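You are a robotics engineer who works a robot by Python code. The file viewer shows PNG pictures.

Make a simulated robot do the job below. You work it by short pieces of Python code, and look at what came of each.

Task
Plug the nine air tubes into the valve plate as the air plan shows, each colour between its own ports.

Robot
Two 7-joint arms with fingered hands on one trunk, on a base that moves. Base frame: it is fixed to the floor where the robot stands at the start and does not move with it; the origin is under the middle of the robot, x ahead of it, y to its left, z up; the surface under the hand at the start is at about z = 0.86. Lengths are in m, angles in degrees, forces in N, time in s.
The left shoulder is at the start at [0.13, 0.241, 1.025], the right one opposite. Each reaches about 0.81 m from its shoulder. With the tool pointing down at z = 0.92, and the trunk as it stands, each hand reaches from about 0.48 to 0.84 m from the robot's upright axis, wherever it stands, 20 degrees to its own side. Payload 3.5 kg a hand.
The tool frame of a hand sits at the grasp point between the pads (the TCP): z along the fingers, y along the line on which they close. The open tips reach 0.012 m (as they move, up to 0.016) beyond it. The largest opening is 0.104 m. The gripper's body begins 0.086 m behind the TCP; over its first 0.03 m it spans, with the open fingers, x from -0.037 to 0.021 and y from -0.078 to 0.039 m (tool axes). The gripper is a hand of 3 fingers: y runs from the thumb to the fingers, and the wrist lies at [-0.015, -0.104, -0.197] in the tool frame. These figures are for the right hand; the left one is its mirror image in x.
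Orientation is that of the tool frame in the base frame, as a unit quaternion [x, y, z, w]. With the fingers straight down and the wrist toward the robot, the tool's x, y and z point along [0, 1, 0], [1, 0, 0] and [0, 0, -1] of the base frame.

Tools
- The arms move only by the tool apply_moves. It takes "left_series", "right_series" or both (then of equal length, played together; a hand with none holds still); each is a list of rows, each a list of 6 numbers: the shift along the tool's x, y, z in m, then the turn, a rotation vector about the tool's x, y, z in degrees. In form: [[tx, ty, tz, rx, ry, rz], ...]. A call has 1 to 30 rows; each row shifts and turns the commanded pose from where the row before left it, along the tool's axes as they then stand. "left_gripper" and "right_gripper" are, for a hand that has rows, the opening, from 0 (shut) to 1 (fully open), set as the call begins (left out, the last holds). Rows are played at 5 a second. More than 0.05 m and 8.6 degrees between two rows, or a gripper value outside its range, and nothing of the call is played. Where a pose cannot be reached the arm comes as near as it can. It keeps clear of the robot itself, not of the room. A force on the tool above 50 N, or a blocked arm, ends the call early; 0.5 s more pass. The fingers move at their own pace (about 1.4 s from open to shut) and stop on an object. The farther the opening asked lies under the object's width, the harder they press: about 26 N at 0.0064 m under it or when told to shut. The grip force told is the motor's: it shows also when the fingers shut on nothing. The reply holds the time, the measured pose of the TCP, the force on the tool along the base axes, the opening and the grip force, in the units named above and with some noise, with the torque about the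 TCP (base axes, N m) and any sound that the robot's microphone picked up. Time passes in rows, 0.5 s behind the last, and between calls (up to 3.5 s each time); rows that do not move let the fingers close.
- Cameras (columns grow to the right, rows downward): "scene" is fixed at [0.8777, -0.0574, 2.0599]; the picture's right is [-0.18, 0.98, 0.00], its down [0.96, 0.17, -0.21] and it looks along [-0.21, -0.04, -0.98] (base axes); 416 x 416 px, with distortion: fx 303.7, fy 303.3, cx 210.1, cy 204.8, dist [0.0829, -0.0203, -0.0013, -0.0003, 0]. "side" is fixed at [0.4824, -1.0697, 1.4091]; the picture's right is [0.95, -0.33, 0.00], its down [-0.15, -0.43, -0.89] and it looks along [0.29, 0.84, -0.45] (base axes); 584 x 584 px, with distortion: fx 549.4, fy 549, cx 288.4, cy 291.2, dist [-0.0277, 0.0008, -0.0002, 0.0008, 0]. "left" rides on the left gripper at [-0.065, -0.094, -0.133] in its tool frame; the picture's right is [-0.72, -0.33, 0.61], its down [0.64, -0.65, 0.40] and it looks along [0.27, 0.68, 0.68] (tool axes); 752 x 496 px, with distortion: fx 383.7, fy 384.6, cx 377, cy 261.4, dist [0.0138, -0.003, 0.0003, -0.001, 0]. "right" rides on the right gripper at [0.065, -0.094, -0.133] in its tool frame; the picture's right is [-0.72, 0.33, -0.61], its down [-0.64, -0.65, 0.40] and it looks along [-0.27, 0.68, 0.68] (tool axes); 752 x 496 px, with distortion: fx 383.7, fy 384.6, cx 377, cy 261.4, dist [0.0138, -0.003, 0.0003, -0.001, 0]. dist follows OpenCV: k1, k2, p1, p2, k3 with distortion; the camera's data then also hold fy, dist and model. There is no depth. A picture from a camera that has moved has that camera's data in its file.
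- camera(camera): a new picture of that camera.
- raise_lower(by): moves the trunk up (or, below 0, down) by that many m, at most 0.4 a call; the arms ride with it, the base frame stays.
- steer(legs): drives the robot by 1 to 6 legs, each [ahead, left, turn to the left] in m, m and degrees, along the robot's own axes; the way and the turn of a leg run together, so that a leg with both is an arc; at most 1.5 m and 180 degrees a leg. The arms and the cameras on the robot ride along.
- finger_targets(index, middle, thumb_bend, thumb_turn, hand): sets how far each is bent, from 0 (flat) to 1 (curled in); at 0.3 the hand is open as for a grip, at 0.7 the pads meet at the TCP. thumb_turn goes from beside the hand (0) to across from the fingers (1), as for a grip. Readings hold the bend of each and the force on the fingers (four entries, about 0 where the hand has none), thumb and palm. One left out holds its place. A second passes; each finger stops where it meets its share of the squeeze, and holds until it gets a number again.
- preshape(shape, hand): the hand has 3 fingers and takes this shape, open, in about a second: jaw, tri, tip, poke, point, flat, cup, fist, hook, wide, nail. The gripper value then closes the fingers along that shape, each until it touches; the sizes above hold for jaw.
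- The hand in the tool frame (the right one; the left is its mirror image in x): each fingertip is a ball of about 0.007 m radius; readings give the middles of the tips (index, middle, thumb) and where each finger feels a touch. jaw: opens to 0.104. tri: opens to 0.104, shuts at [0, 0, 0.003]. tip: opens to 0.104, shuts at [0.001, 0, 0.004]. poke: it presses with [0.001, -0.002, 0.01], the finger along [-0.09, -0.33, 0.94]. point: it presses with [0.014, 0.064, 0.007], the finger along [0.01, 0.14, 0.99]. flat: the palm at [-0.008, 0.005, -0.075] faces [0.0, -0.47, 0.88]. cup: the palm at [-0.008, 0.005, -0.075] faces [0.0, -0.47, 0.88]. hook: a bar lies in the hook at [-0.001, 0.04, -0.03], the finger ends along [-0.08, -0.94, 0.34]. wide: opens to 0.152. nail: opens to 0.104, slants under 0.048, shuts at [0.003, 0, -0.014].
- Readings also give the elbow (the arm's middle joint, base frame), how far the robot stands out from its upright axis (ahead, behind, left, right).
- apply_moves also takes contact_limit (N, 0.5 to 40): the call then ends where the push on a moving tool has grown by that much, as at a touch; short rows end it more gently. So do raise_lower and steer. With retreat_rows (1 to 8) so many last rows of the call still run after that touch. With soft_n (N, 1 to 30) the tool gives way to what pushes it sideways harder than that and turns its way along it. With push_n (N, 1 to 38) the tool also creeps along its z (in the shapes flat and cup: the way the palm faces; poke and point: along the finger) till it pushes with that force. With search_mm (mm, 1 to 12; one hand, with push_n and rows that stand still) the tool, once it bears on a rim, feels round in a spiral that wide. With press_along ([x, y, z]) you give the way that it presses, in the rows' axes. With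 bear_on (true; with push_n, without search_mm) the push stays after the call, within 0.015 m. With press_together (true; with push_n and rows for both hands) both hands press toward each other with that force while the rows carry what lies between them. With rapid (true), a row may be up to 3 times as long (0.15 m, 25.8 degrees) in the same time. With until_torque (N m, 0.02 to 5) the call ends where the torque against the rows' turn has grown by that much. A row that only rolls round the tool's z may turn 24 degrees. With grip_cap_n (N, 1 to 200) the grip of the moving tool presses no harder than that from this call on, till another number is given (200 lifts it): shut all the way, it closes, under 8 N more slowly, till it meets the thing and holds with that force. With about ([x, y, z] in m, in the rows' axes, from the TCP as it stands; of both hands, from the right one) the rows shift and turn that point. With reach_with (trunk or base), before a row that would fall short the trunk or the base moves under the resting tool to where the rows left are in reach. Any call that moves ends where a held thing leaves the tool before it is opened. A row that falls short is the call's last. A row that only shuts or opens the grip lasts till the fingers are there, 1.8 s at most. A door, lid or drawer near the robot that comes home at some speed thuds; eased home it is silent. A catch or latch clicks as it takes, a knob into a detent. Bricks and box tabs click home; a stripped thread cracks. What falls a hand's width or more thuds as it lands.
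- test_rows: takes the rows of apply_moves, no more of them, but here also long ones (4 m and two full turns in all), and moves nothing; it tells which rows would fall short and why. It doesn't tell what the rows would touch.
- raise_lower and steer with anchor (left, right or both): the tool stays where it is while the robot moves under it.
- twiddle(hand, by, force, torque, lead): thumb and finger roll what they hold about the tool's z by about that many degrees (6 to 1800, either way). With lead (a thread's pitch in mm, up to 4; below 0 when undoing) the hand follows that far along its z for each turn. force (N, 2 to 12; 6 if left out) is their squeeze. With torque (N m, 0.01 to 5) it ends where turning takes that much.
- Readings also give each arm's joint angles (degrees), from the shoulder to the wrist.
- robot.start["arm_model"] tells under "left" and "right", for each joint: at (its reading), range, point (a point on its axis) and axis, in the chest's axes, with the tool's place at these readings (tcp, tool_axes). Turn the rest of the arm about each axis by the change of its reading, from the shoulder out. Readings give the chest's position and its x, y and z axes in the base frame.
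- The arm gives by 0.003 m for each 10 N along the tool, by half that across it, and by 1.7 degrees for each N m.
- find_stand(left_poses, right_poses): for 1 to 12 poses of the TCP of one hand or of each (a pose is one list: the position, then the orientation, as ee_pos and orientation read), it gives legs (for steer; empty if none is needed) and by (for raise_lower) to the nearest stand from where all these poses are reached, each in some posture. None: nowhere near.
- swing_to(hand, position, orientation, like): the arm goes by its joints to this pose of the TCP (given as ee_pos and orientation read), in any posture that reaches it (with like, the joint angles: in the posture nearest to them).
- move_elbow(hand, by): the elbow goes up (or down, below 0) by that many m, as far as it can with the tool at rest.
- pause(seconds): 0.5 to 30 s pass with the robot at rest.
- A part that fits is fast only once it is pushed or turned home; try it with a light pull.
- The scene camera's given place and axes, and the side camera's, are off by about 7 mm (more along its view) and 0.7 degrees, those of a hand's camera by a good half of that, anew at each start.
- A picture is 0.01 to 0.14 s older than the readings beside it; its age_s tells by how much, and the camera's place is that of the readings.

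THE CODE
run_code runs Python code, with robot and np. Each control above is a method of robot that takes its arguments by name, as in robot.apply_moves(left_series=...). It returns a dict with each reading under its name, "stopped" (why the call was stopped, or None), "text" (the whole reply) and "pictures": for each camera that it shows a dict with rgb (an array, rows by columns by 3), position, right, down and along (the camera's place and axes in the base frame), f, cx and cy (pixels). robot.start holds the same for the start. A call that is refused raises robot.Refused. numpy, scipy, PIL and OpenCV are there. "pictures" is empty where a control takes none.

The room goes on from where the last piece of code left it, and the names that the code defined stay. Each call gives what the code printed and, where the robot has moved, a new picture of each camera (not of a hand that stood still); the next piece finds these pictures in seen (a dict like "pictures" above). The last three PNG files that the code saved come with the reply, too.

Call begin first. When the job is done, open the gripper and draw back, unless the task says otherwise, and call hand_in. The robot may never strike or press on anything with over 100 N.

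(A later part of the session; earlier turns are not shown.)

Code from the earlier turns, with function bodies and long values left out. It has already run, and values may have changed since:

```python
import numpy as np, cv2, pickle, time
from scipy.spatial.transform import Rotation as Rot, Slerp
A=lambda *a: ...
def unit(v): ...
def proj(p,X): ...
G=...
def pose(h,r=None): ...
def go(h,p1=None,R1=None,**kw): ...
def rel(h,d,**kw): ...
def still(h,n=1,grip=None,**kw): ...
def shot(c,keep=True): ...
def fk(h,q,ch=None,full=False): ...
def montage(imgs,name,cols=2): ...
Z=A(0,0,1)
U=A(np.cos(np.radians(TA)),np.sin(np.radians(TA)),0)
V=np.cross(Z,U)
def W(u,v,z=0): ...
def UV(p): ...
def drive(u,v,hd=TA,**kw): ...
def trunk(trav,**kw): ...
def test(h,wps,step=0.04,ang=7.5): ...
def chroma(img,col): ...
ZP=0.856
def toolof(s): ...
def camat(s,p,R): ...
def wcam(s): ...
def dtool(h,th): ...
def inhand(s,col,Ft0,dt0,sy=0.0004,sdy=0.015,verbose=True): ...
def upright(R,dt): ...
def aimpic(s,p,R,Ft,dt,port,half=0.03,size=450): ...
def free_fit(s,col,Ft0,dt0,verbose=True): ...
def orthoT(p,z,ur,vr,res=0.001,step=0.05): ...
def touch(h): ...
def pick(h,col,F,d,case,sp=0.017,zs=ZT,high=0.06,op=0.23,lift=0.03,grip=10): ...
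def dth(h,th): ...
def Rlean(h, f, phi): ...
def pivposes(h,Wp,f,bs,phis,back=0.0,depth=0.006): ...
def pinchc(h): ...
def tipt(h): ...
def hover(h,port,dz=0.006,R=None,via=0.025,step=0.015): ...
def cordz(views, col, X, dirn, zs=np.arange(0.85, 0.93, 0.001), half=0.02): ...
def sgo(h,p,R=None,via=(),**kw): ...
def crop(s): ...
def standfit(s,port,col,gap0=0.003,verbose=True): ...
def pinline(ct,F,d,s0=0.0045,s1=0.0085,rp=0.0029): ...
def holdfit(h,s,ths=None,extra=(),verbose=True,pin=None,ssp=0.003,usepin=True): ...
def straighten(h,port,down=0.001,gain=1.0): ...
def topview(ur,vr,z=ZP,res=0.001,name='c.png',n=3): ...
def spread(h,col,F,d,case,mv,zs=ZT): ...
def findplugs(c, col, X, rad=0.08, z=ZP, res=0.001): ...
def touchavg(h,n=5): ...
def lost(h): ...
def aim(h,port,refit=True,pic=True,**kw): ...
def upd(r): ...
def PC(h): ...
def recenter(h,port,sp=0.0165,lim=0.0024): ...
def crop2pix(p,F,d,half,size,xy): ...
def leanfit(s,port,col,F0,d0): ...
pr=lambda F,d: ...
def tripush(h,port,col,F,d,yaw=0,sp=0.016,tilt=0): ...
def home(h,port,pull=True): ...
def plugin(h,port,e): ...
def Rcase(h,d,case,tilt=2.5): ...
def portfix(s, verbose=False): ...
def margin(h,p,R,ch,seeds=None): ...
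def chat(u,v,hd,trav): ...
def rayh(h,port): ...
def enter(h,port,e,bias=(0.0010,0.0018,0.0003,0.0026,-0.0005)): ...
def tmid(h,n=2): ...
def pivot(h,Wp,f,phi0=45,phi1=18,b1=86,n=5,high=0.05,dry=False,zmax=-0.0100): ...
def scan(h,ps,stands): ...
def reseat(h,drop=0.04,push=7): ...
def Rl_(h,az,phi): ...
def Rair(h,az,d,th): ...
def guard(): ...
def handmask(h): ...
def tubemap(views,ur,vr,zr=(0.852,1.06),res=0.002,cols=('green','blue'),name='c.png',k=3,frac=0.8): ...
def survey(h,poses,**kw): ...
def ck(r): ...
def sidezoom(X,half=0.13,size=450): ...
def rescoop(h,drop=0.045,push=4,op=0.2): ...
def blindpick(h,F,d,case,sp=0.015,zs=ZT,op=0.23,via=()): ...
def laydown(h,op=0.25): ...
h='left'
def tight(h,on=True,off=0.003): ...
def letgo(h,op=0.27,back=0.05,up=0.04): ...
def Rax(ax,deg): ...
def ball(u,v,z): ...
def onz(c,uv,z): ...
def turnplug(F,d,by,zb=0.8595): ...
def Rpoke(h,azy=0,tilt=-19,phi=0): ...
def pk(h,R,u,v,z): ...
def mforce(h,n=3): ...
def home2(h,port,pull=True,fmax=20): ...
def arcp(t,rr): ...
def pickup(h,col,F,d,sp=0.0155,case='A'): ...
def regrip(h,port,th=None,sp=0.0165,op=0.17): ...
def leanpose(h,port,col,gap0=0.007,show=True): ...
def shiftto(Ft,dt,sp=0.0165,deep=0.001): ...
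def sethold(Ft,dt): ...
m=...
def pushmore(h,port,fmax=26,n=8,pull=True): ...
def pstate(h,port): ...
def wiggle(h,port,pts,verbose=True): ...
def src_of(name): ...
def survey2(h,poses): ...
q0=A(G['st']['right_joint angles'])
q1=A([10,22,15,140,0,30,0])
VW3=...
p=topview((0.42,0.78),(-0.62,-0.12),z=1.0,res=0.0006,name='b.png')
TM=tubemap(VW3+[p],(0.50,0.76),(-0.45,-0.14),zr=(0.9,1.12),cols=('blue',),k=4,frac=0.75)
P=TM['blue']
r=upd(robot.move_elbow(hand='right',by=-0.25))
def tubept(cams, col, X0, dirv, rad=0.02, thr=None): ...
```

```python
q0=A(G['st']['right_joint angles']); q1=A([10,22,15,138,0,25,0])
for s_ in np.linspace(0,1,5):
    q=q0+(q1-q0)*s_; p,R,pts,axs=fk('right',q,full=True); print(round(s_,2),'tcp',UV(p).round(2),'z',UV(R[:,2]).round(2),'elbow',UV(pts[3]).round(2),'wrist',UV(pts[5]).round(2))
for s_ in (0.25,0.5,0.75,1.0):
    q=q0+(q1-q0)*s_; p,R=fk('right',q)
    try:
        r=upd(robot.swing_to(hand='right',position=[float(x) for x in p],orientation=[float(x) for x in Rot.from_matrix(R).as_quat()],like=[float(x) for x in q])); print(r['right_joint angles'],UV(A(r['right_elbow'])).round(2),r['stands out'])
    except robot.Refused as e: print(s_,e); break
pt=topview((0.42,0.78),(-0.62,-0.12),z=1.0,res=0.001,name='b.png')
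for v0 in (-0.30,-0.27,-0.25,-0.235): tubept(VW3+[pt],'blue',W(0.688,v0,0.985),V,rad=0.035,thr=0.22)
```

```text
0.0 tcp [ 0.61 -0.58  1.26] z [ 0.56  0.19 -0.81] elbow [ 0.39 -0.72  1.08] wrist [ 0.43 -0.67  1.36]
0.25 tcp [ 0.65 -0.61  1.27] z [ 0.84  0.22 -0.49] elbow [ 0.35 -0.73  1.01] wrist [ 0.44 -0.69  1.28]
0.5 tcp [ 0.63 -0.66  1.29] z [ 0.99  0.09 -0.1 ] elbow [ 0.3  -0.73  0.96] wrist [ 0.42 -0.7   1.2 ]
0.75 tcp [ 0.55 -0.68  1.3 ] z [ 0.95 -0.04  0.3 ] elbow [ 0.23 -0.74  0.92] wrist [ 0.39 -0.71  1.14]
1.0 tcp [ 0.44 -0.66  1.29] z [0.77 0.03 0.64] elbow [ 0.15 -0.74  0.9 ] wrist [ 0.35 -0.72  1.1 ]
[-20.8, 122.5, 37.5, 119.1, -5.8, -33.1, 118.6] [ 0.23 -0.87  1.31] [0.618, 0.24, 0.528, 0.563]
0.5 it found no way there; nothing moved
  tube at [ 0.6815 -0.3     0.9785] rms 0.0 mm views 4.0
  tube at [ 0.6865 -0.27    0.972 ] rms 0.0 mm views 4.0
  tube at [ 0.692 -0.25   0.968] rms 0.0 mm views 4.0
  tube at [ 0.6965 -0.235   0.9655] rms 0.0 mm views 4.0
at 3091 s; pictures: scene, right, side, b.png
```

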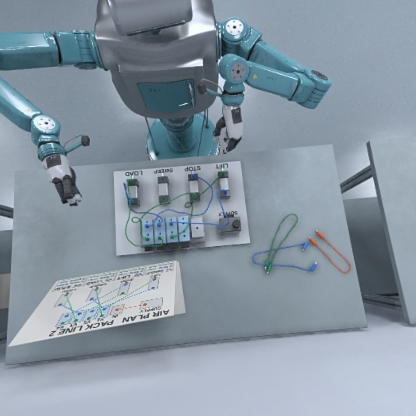

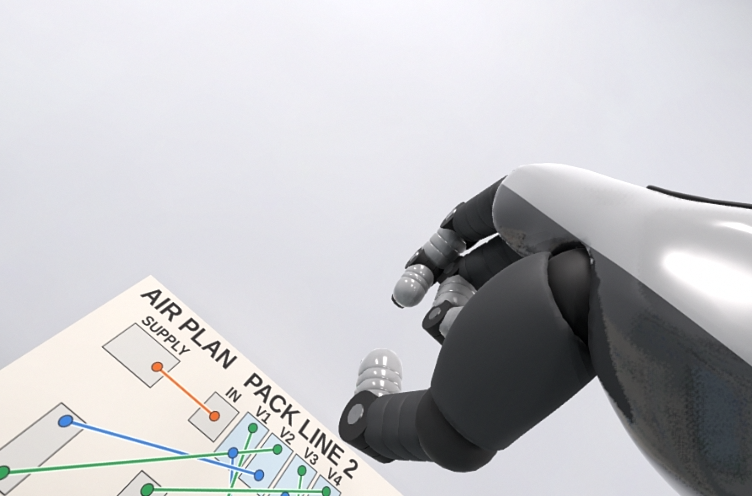

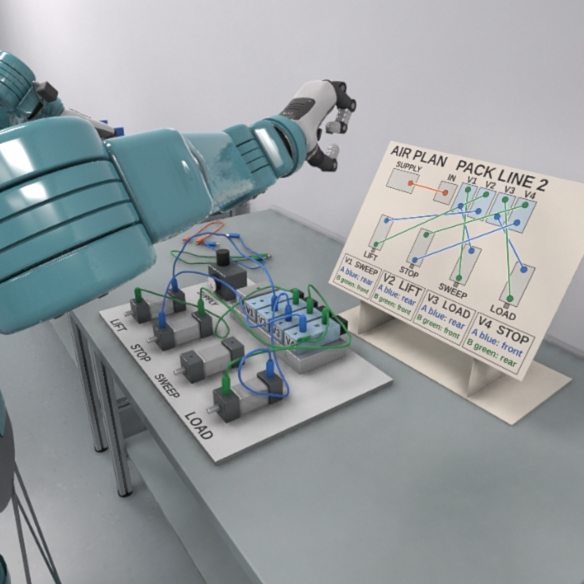

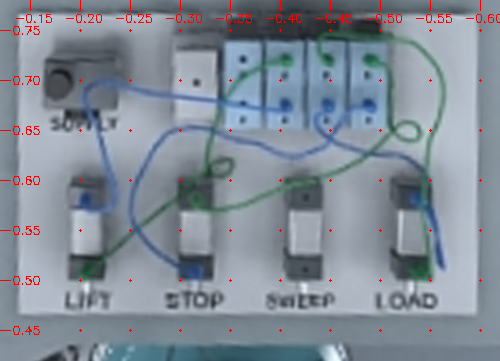

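```python
p,Rr=pose('right'); sgo('right',p-U*0.13-V*0.08+Z*0.02,Rr,step=0.03); print(G['st']['right_joint angles'],UV(A(G['st']['right_elbow'])).round(2),UV(pose('right')[0]).round(2))
sgo(h,W(0.58,-0.25,1.10),Rl_(h,-100,0),step=0.03)
drive(0.05,-0.50)
R=Rl_(h,-105,0); still(h,1,grip=0.22)
print(test(h,[(W(0.692,-0.25,1.0),R),(W(0.692,-0.25,0.955),R),(W(0.62,-0.28,1.05),R),(W(0.52,-0.32,1.0),R),(W(0.50,-0.33,0.96),R)]))
sgo(h,W(0.692,-0.25,1.0),R,step=0.02); still(h,1); c1=wcam(shot(h)); X=tubept(VW3+[pt,c1],'blue',W(0.692,-0.25,0.968),V,thr=0.22)
r=ck(go(h,X-Z*0.011,R,step=0.004,contact_limit=2)); a=[crop(shot(h))]
still(h,5,grip=0.0,grip_cap_n=4); touch(h); a.append(crop(shot(h)))
rel(h,Z*0.03,step=0.006,contact_limit=2.5); a.append(crop(shot(h))); montage(a,'a.png',3)
```

```text
[51.9, 111.8, -21.5, 135.7, 16.3, -17.9, 95.6] [ 0.07 -0.91  1.27] [ 0.52 -0.69  1.29]
base [ 0.0465 -0.4964] 15.5
every row is in reach
left fingertips at the last pose, as now bent (base frame): [[0.588, -0.186, 0.956], [0.566, -0.177, 1.007], [0.551, -0.186, 0.957]]
  tube at [ 0.6915 -0.25    0.9665] rms 0.6 mm views 5.0
  w 0.0 ff [0.0, 0.0, 0.0, 0.0, 0.1] F [-0.5, -0.2, 0.6] tips [[-2.7, 3.2, 4.0], [0.0, -7.3, 4.5]] touch None
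at 3108 s; pictures: scene, right, left, side, a.png
```

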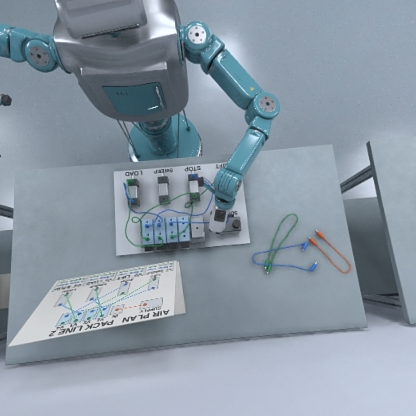

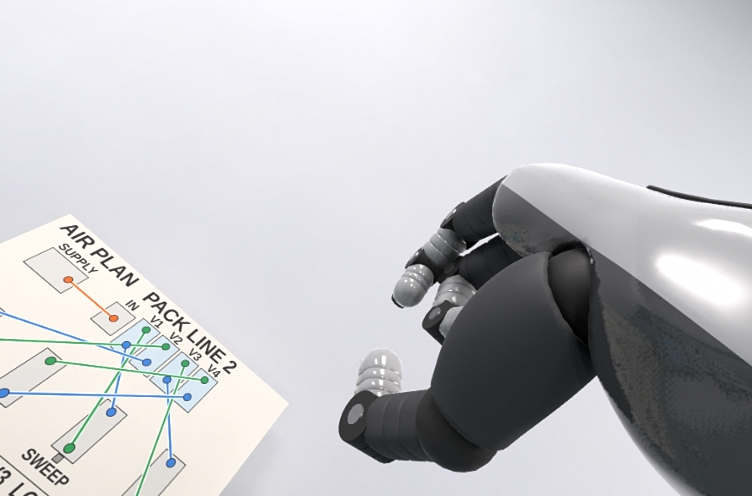

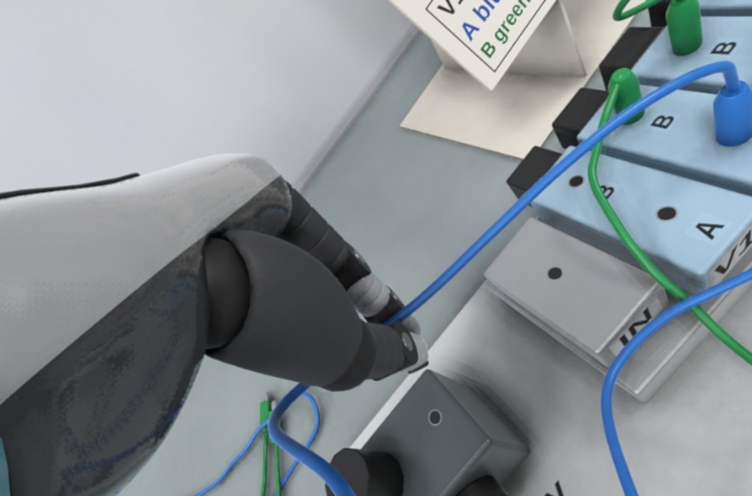

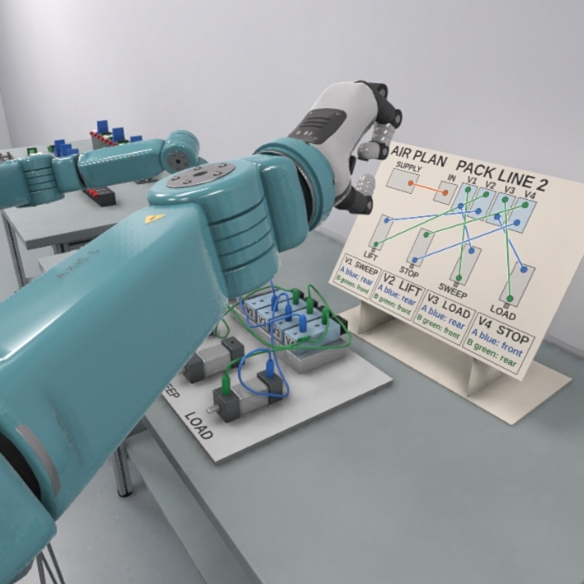

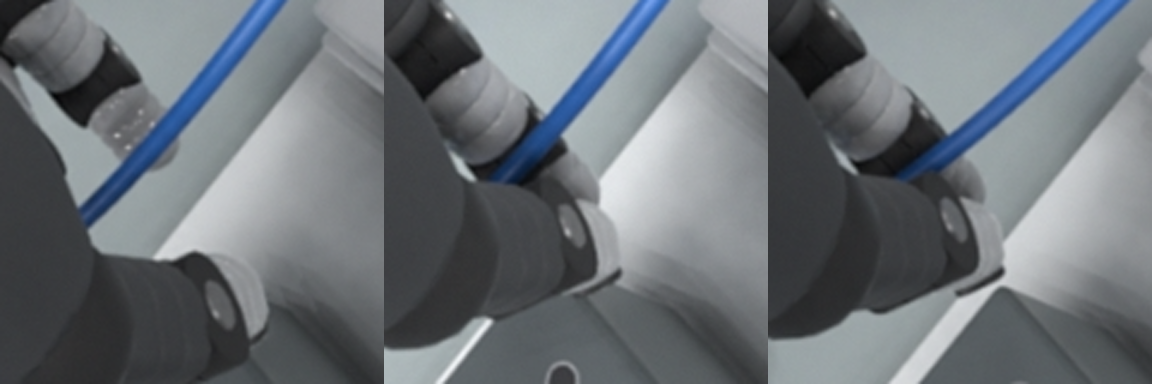

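```python
f0,_=mforce(h,4); ims=[]; Cc=W(0.606,-0.294,0.939); n1=U*0.895+V*0.445
for ang,rr in [(50,0.11),(80,0.115),(110,0.12),(140,0.125),(168,0.13)]:
    q=Cc+rr*(n1*np.cos(np.radians(ang))+Z*np.sin(np.radians(ang)))-Z*0.005
    r=go(h,q,Rl_(h,-105+ang/168*20,0),step=0.007,contact_limit=2.5); f,_=mforce(h,3); print(UV(pose(h)[0]).round(3),UV(f-f0).round(1)); ims.append(shot(h)['rgb'])
    if r['stopped'] or np.linalg.norm(f-f0)>2.2: break
montage(ims[-4:],'a.png',2); topview((0.42,0.78),(-0.62,-0.12),z=0.96,res=0.0007)
```

```text
[ 0.669 -0.263  1.018] [ 0.5 -0.1  0.4]
[ 0.624 -0.284  1.047] [ 0.1 -0.   0. ]
[ 0.569 -0.311  1.045] [ 0.7 -0.5  0. ]
  (touch)
[ 0.525 -0.335  1.019] [ 2.  -1.1 -0.8]
at 3122 s; pictures: scene, left, side, a.png, c.png
```

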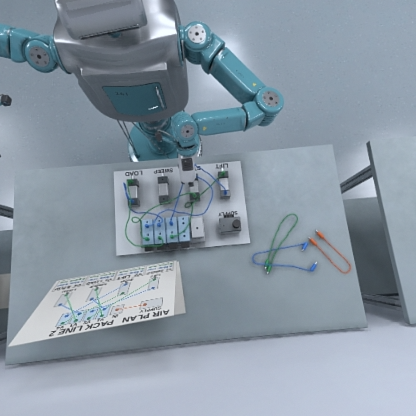

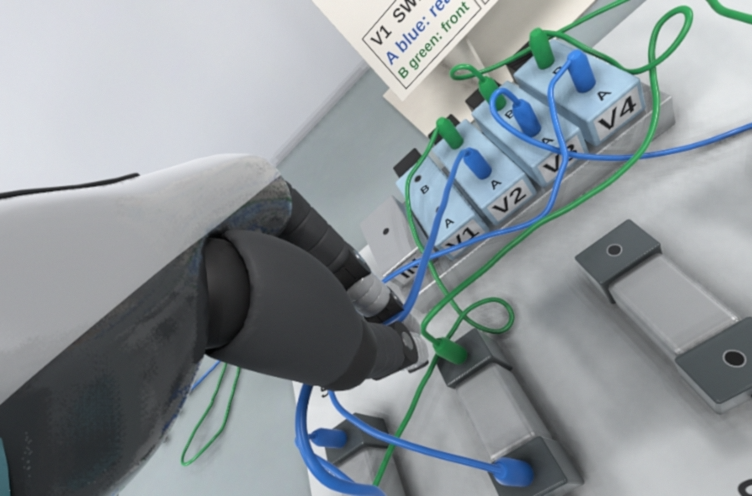

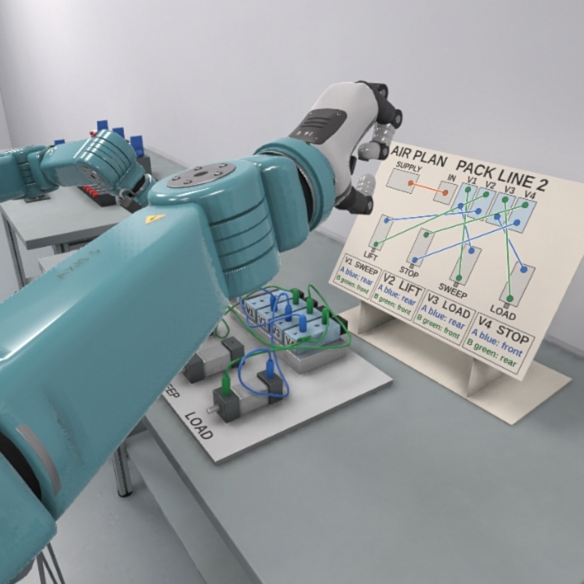

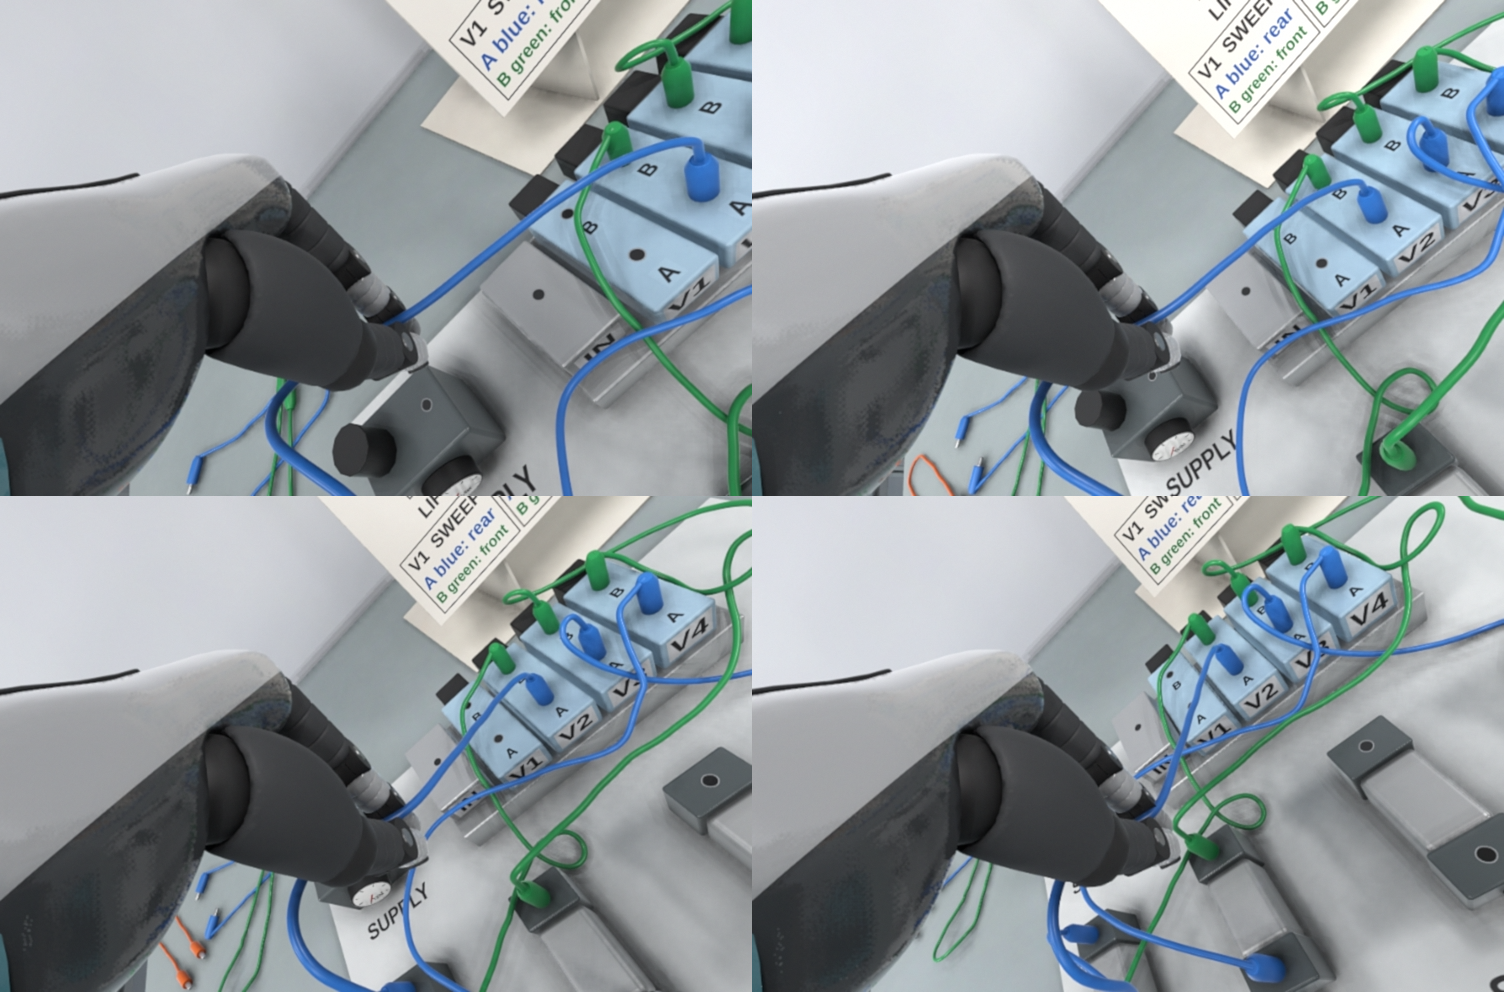

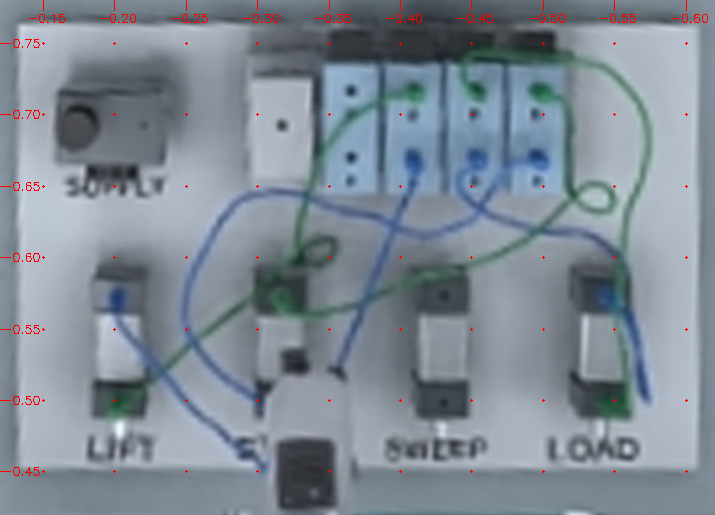

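```python
R=pose(h)[1]
r=go(h,W(0.528,-0.325,0.985),R,step=0.006,contact_limit=3); r=go(h,W(0.528,-0.318,0.955),R,step=0.006,contact_limit=3); print(UV(pose(h)[0]).round(3),mforce(h))
upd(robot.pause(seconds=4)); a=[shot(h)['rgb']]
still(h,4,grip=0.3); a.append(shot(h)['rgb'])
r=rel(h,Z*0.04,step=0.005,contact_limit=2); a.append(shot(h)['rgb']); print(mforce(h))
if not r['stopped']: r=rel(h,Z*0.04,step=0.006,contact_limit=2); a.append(shot(h)['rgb']); print(mforce(h))
montage(a,'a.png',2); topview((0.40,0.78),(-0.62,-0.12),z=0.95,res=0.0007)
```

```text
[ 0.527 -0.318  0.956] (array([0.19, 0.09, 0.16]), False)
(array([0.37, 0.08, 0.17]), False)
(array([-0.09,  0.22,  0.1 ]), False)
at 3138 s; pictures: scene, left, side, a.png, c.png
```

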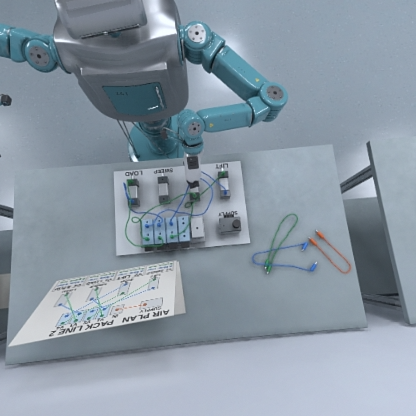

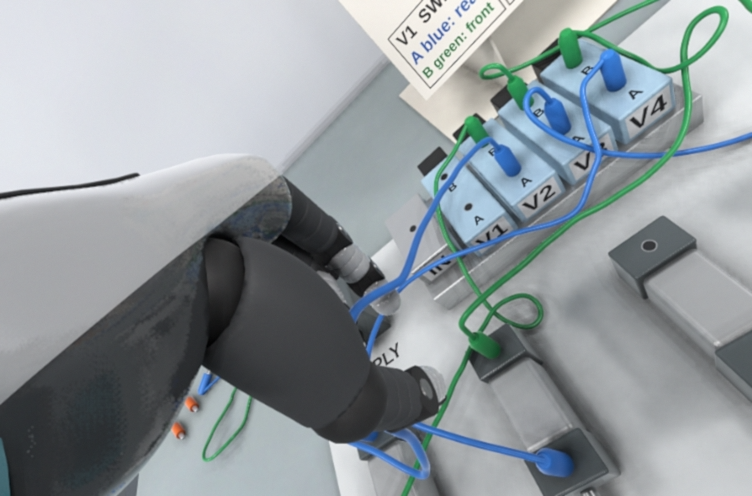

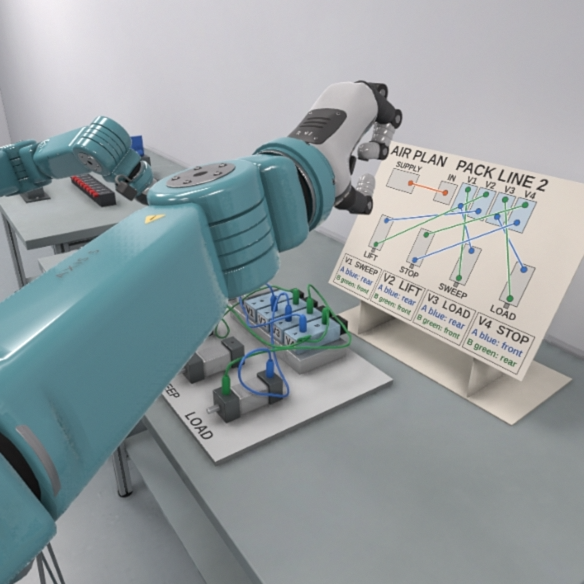

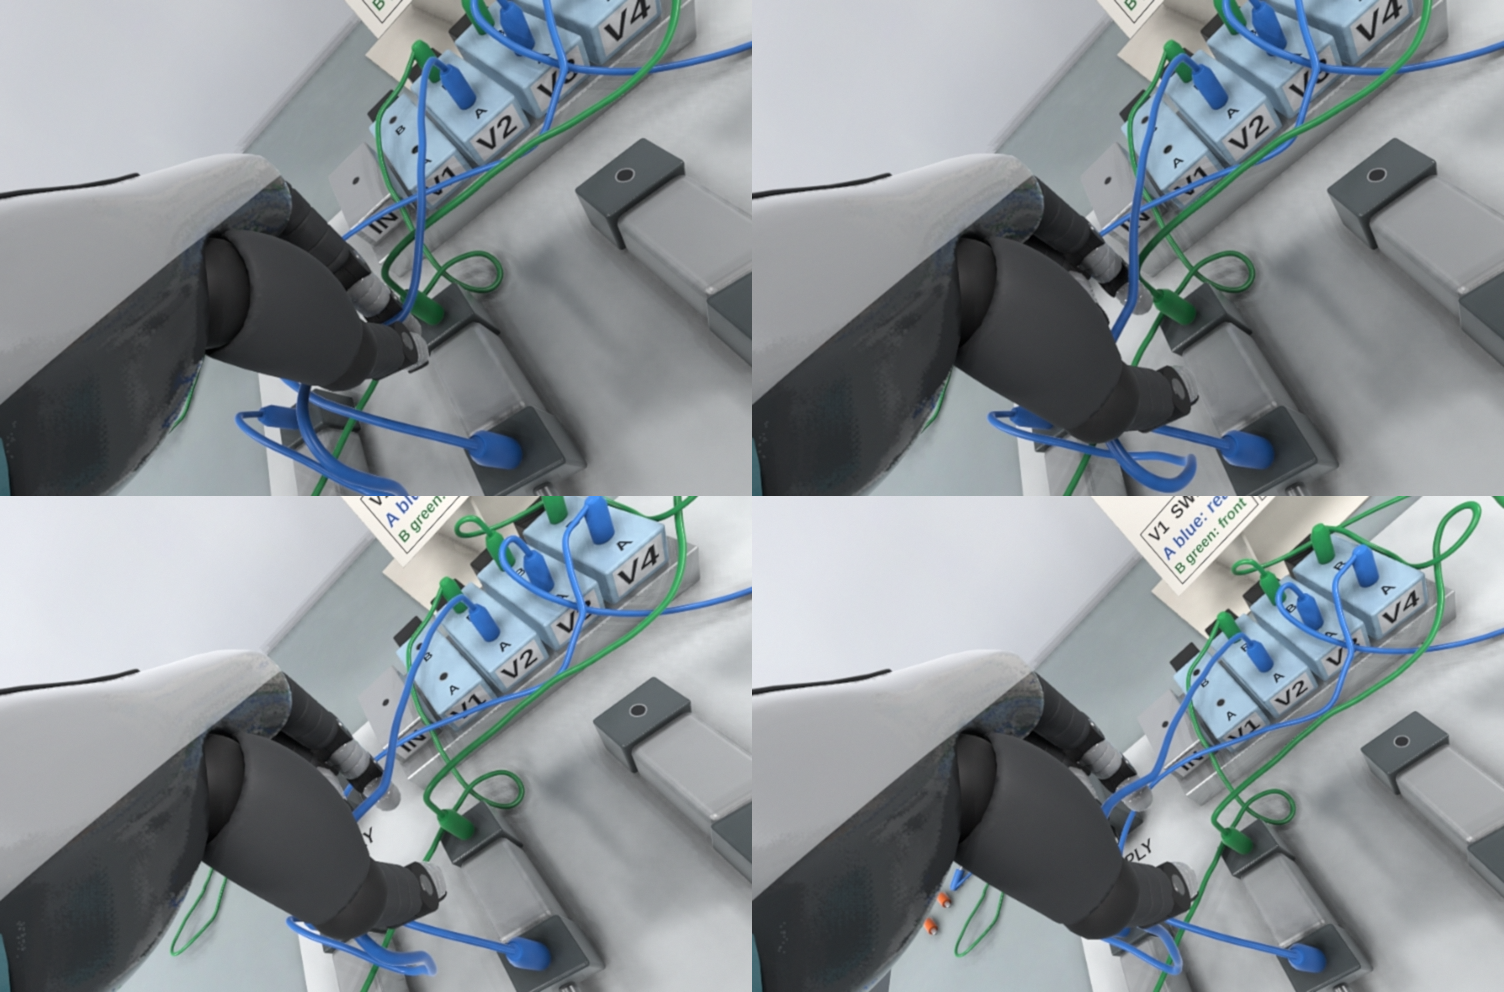

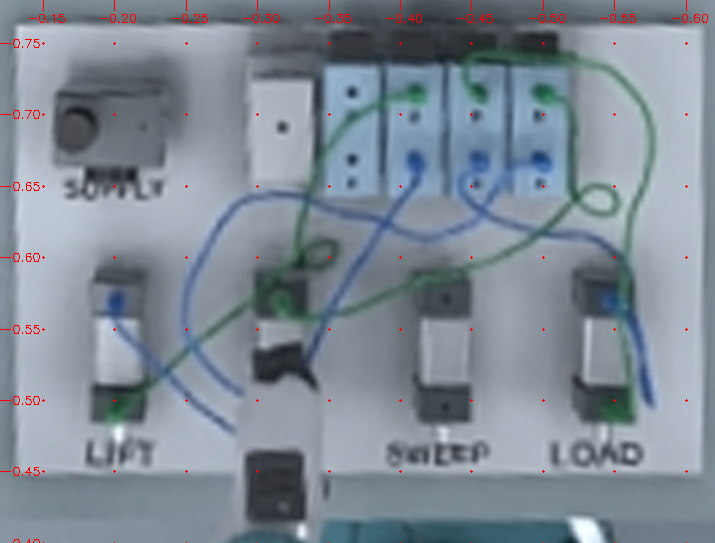

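```python
a=[]
for k in range(3):
    r=rel(h,Z*0.02+U*0.004,step=0.005,contact_limit=2); a.append(shot(h)['rgb']); print(UV(pose(h)[0]).round(3),mforce(h)[0])
    if r['stopped']: break
montage(a,'a.png',2); topview((0.40,0.78),(-0.62,-0.12),z=0.98,res=0.0007)
```

```text
[ 0.532 -0.318  1.057] [ 0.15  0.17 -0.09]
[ 0.535 -0.318  1.074] [-0.02  0.17 -0.09]
[ 0.541 -0.316  1.096] [ 0.02 -0.26  0.2 ]
at 3145 s; pictures: scene, left, side, a.png, c.png
```

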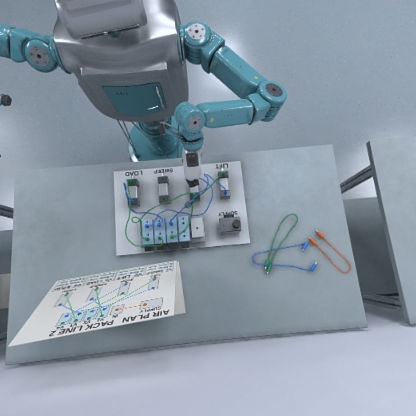

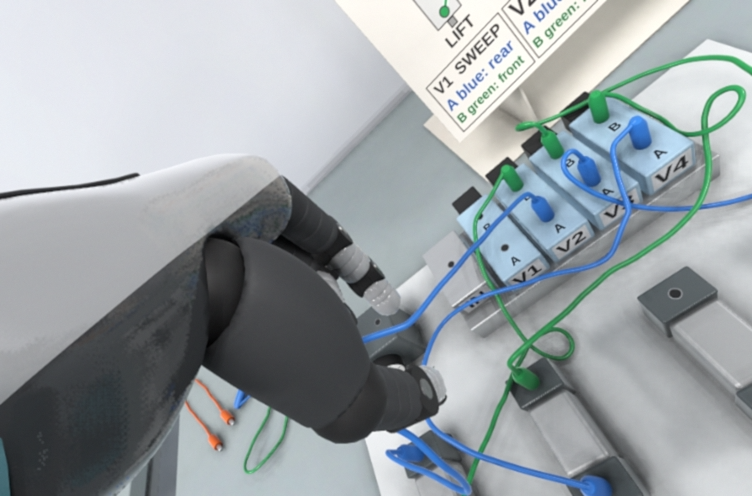

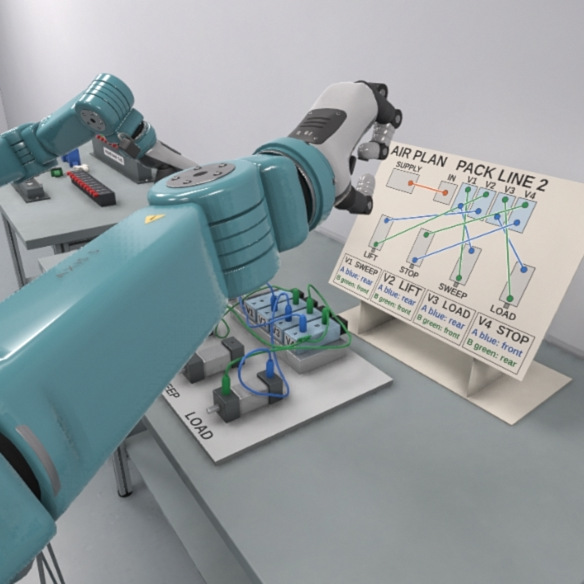

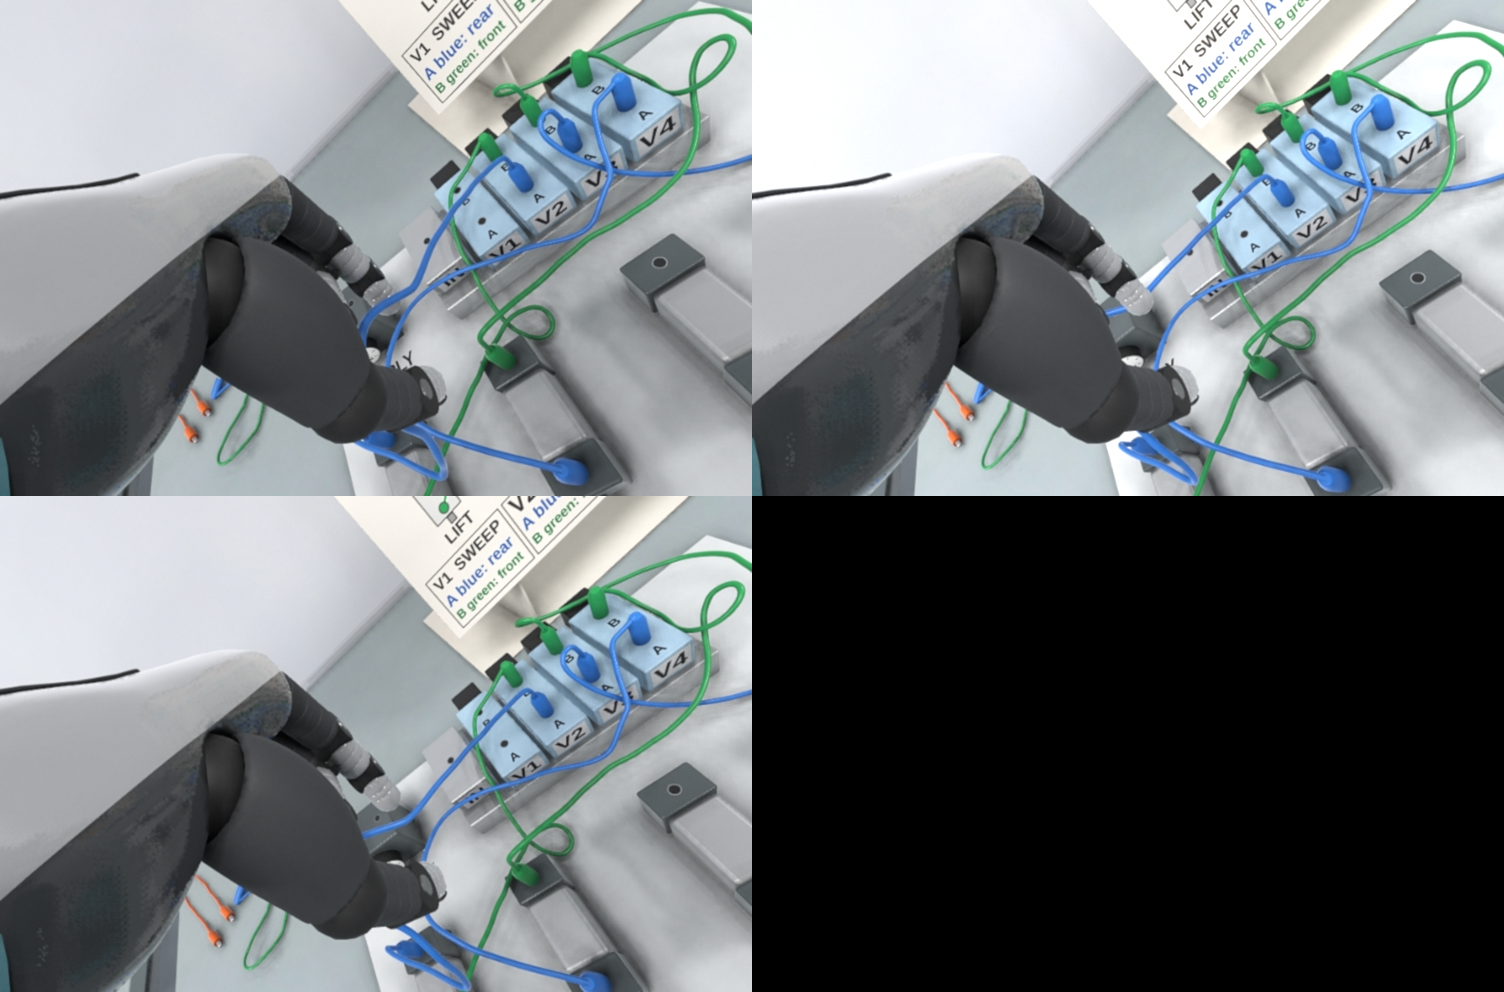

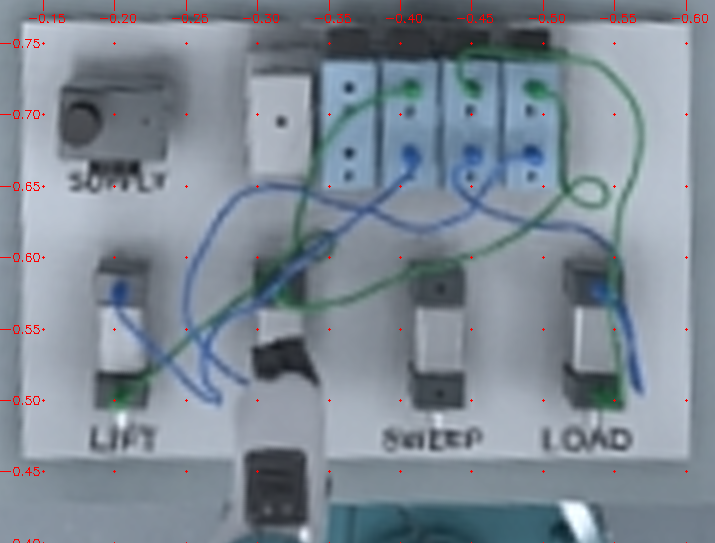

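```python
sgo(h,W(0.54,-0.30,1.15),pose(h)[1],step=0.02); sgo(h,W(0.56,-0.12,1.15),Rl_(h,-130,0),step=0.03)
upd(robot.preshape(shape='nail',hand=h)); still(h,1,grip=0.23)
drive(0.07,-0.22)
sgo(h,W(0.66,0.16,1.03),Rl_(h,-140,0),step=0.03); trunk(0.2); sgo(h,W(0.70,0.19,0.95),Rl_(h,-140,0),step=0.03); still(h,1)
s=shot(h); L=findplugs(wcam(s),'orange',W(0.745,0.13,ZP),0.07)
topview((0.55,1.0),(-0.2,0.27),res=0.0008)
```

```text
base [ 0.0683 -0.2235] 16.0
  plug orange [0.7629 0.1172] az rel -142 score 100
  plug orange [0.7388 0.1491] az rel -142 score 108
at 3158 s; pictures: scene, right, left, side, c.png
```

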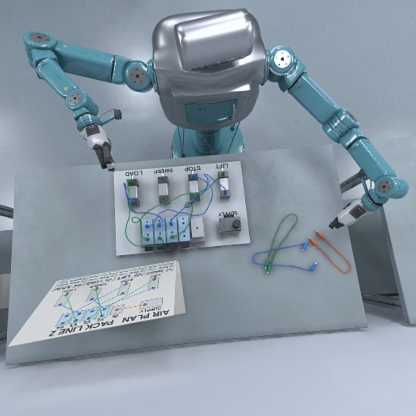

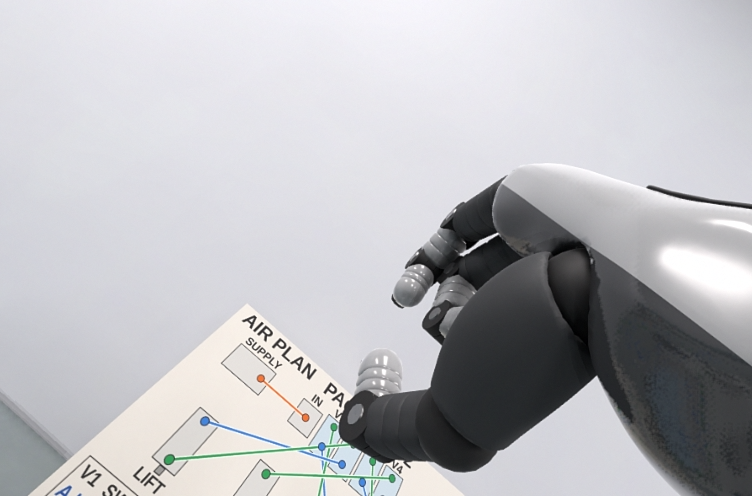

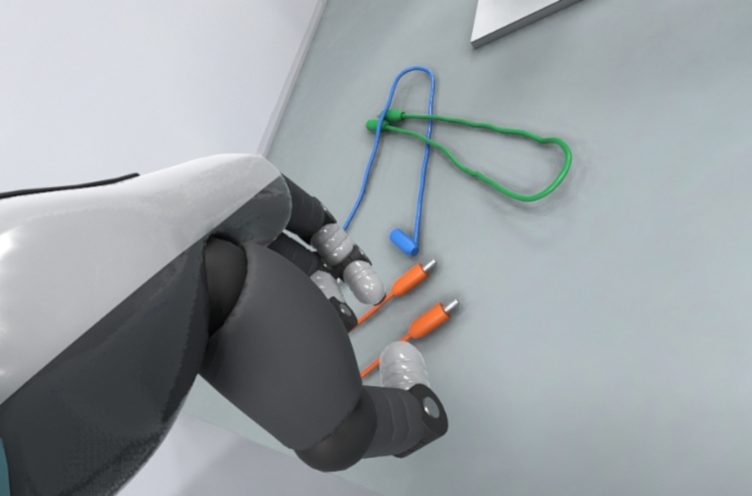

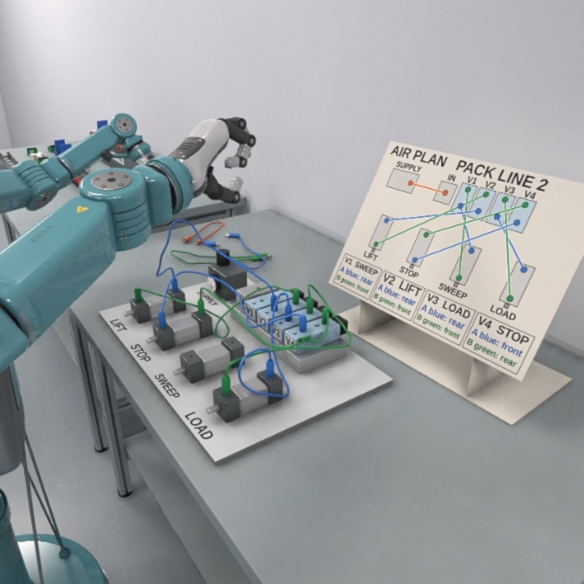

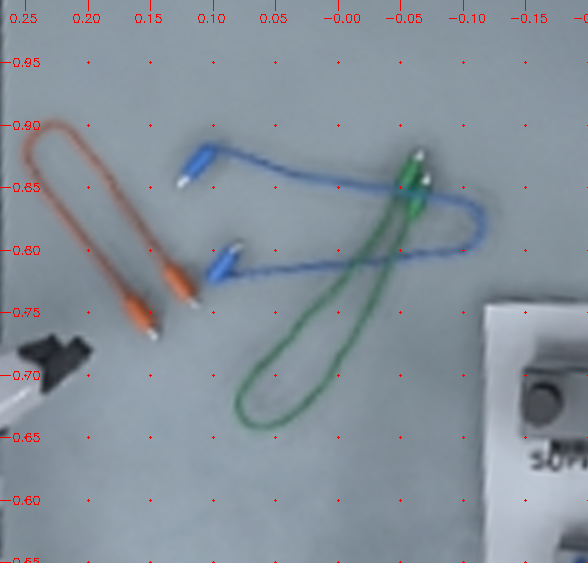

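```python
F,d=sorted(L,key=lambda t:-UV(t[0])[1])[0]
R=Rcase(h,d,'A'); pp_=F-d*0.0155; pp_[2]=0.845
print(test(h,[(pp_+Z*0.06,R),(pp_-Z*0.003,R)]))
pick(h,'orange',F,d,'A',sp=0.0155,op=0.2); m=tmid(h,4); print('mid',m*1000)
```

```text
every row is in reach
left fingertips at the last pose, as now bent (base frame): [[0.694, 0.339, 0.857], [0.681, 0.362, 0.889], [0.663, 0.362, 0.856]]
  off target left 0.0163 0.2
  off target left 0.0046 0.2
  (touch)
  touch z 0.8489 expected 0.842
  w 0.0202 ff [1.1, 0.0, 0.1, 0.1, 0.0] F [0.5, 0.6, 0.1] tips [[-2.9, 17.7, -12.9], [-3.1, -18.3, -14.4]] touch [[1.2, 37.3, -18.0], None, None]
Traceback (most recent call last):
  File "code321", line 4, in <module>
    pick(h,'orange',F,d,'A',sp=0.0155,op=0.2); m=tmid(h,4); print('mid',m*1000)
    ~~~~^^^^^^^^^^^^^^^^^^^^^^^^^^^^^^^^^^^^^
RuntimeError: touch height off
at 3164 s; pictures: scene, left, side, a.png
```

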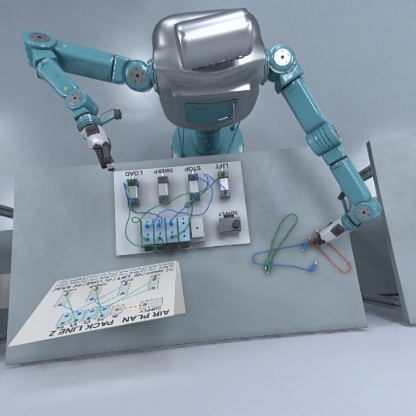

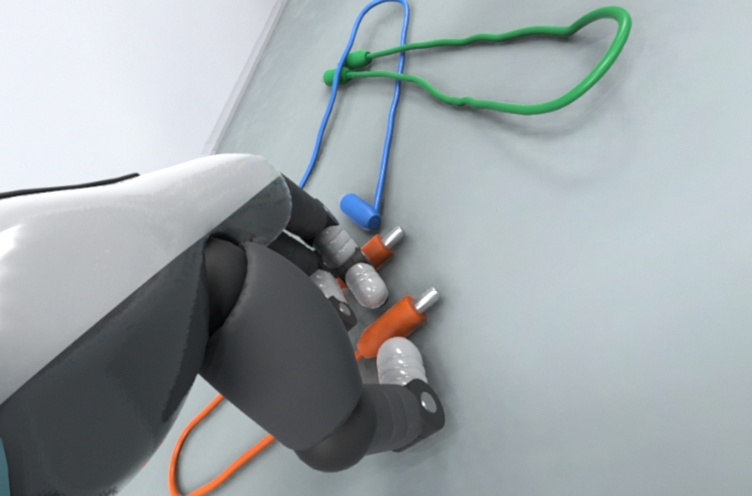

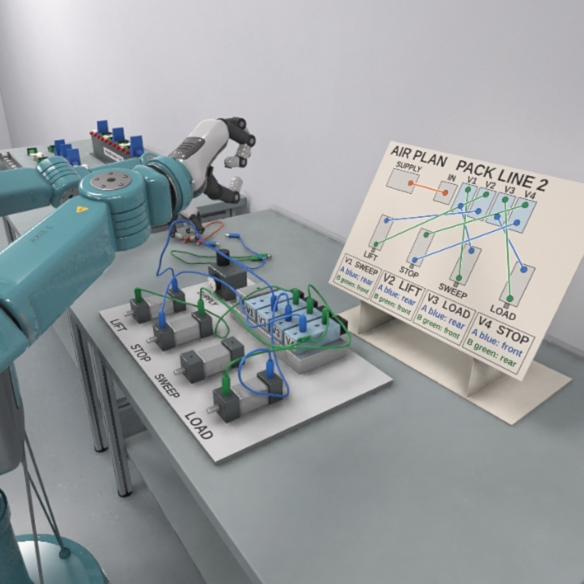

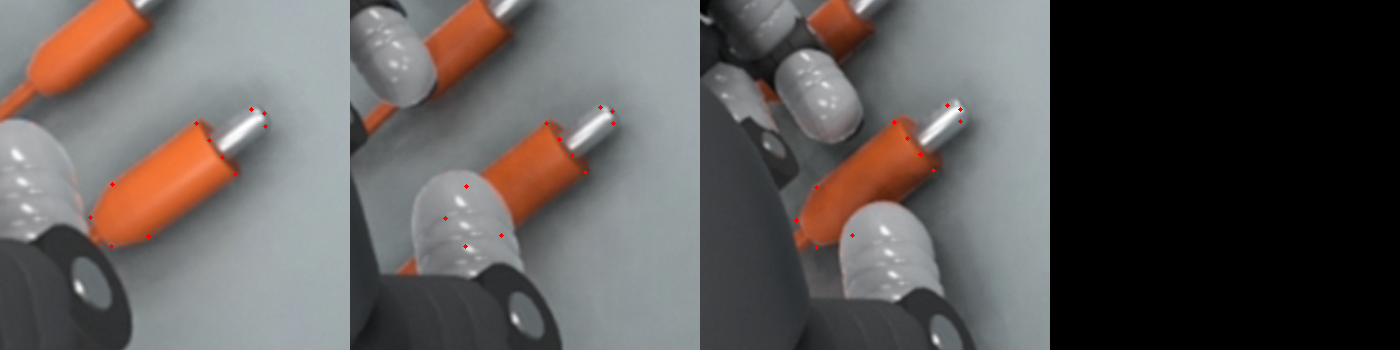

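```python
y=pose(h)[1][:,1]*A(1,1,0); print(G['st']['left_joint angles'])
rel(h,-y*0.008+Z*0.0005,step=0.004); r=rel(h,-y*0.022-Z*0.002,step=0.004,contact_limit=3); upd(robot.pause(seconds=2)); rel(h,y*0.005,step=0.003); rel(h,Z*0.06-U*0.01,step=0.012); still(h,1)
s=shot(h); L=findplugs(wcam(s),'orange',W(0.74,0.14,ZP),0.07)
```

```text
[91.1, 26.8, -31.4, 11.6, 74.4, -78.7, -77.9]
  plug orange [0.763  0.1167] az rel -142 score 101
  plug orange [0.7252 0.171 ] az rel -155 score 109
at 3172 s; pictures: scene, left, side
```

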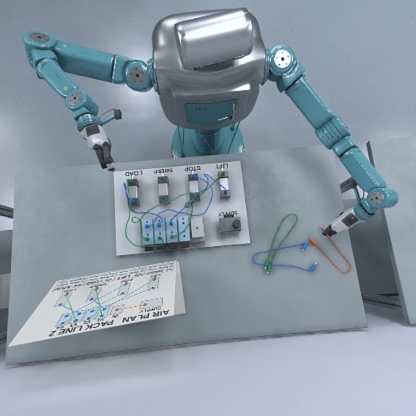

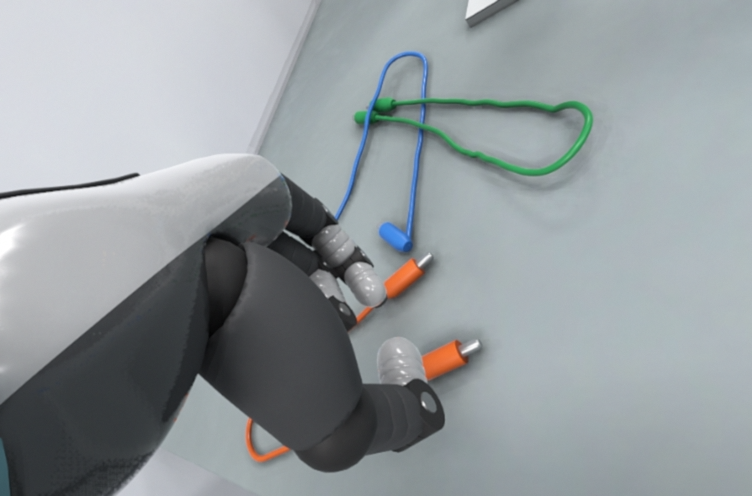

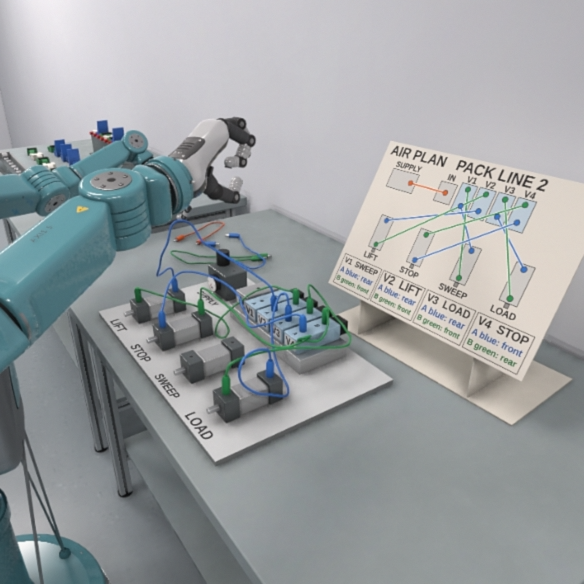

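```python
print(UV(pose('right')[0]))
p,Rr=pose('right'); sgo('right',p-V*0.05+Z*0.05,Rr,step=0.03)
rel(h,Z*0.04-V*0.07,step=0.02); drive(0.07,-0.15); trunk(0.17); print(UV(pose('right')[0]),UV(pose(h)[0]))
F,d=sorted(L,key=lambda t:-UV(t[0])[1])[0]
pickup(h,'orange',F,d,sp=0.0155); print(G['st']['left_joint angles'])
```

```text
[ 0.5503 -0.53    1.2249]
base [ 0.0732 -0.157 ] 16.1
[ 0.5506 -0.5073  1.2456] [0.7274 0.1801 0.9164]
  (touch)
  touch z 0.8445 expected 0.842
  w 0.025 ff [0.0, 0.1, 0.1, 0.1, 1.1] F [-1.0, -0.1, 1.3] tips [[-2.8, 19.9, -14.5], [-2.6, -19.2, -14.1]] touch [None, None, [-0.7, -19.7, -7.2]]
  w 0.0078 ff [7.2, 0.1, 0.0, 0.1, 5.8] F [0.6, 0.2, 2.3] tips [[-4.2, 9.8, -14.1], [-1.9, -13.5, -15.9]] touch [[-4.0, 6.1, -12.2], None, [-3.5, -7.2, -15.4]]
  in tool F [-18.2  -2.5 -13.6] d [-1.    -0.03  -0.001] pinch at 15.2 mm
  w 0.0065 ff [9.4, 0.1, 0.1, 0.0, 9.4] F [-0.3, -0.2, -0.8] tips [[-3.3, 9.1, -14.0], [-1.7, -13.0, -15.0]] touch [[-3.0, 5.1, -13.5], None, [-3.0, -7.2, -15.0]]
  mid [ -2.7     -1.3375 -14.5625]
[83.4, 28.8, -19.8, 43.2, 68.3, -94.6, -65.4]
at 3189 s; pictures: scene, right, left, side, a.png
```

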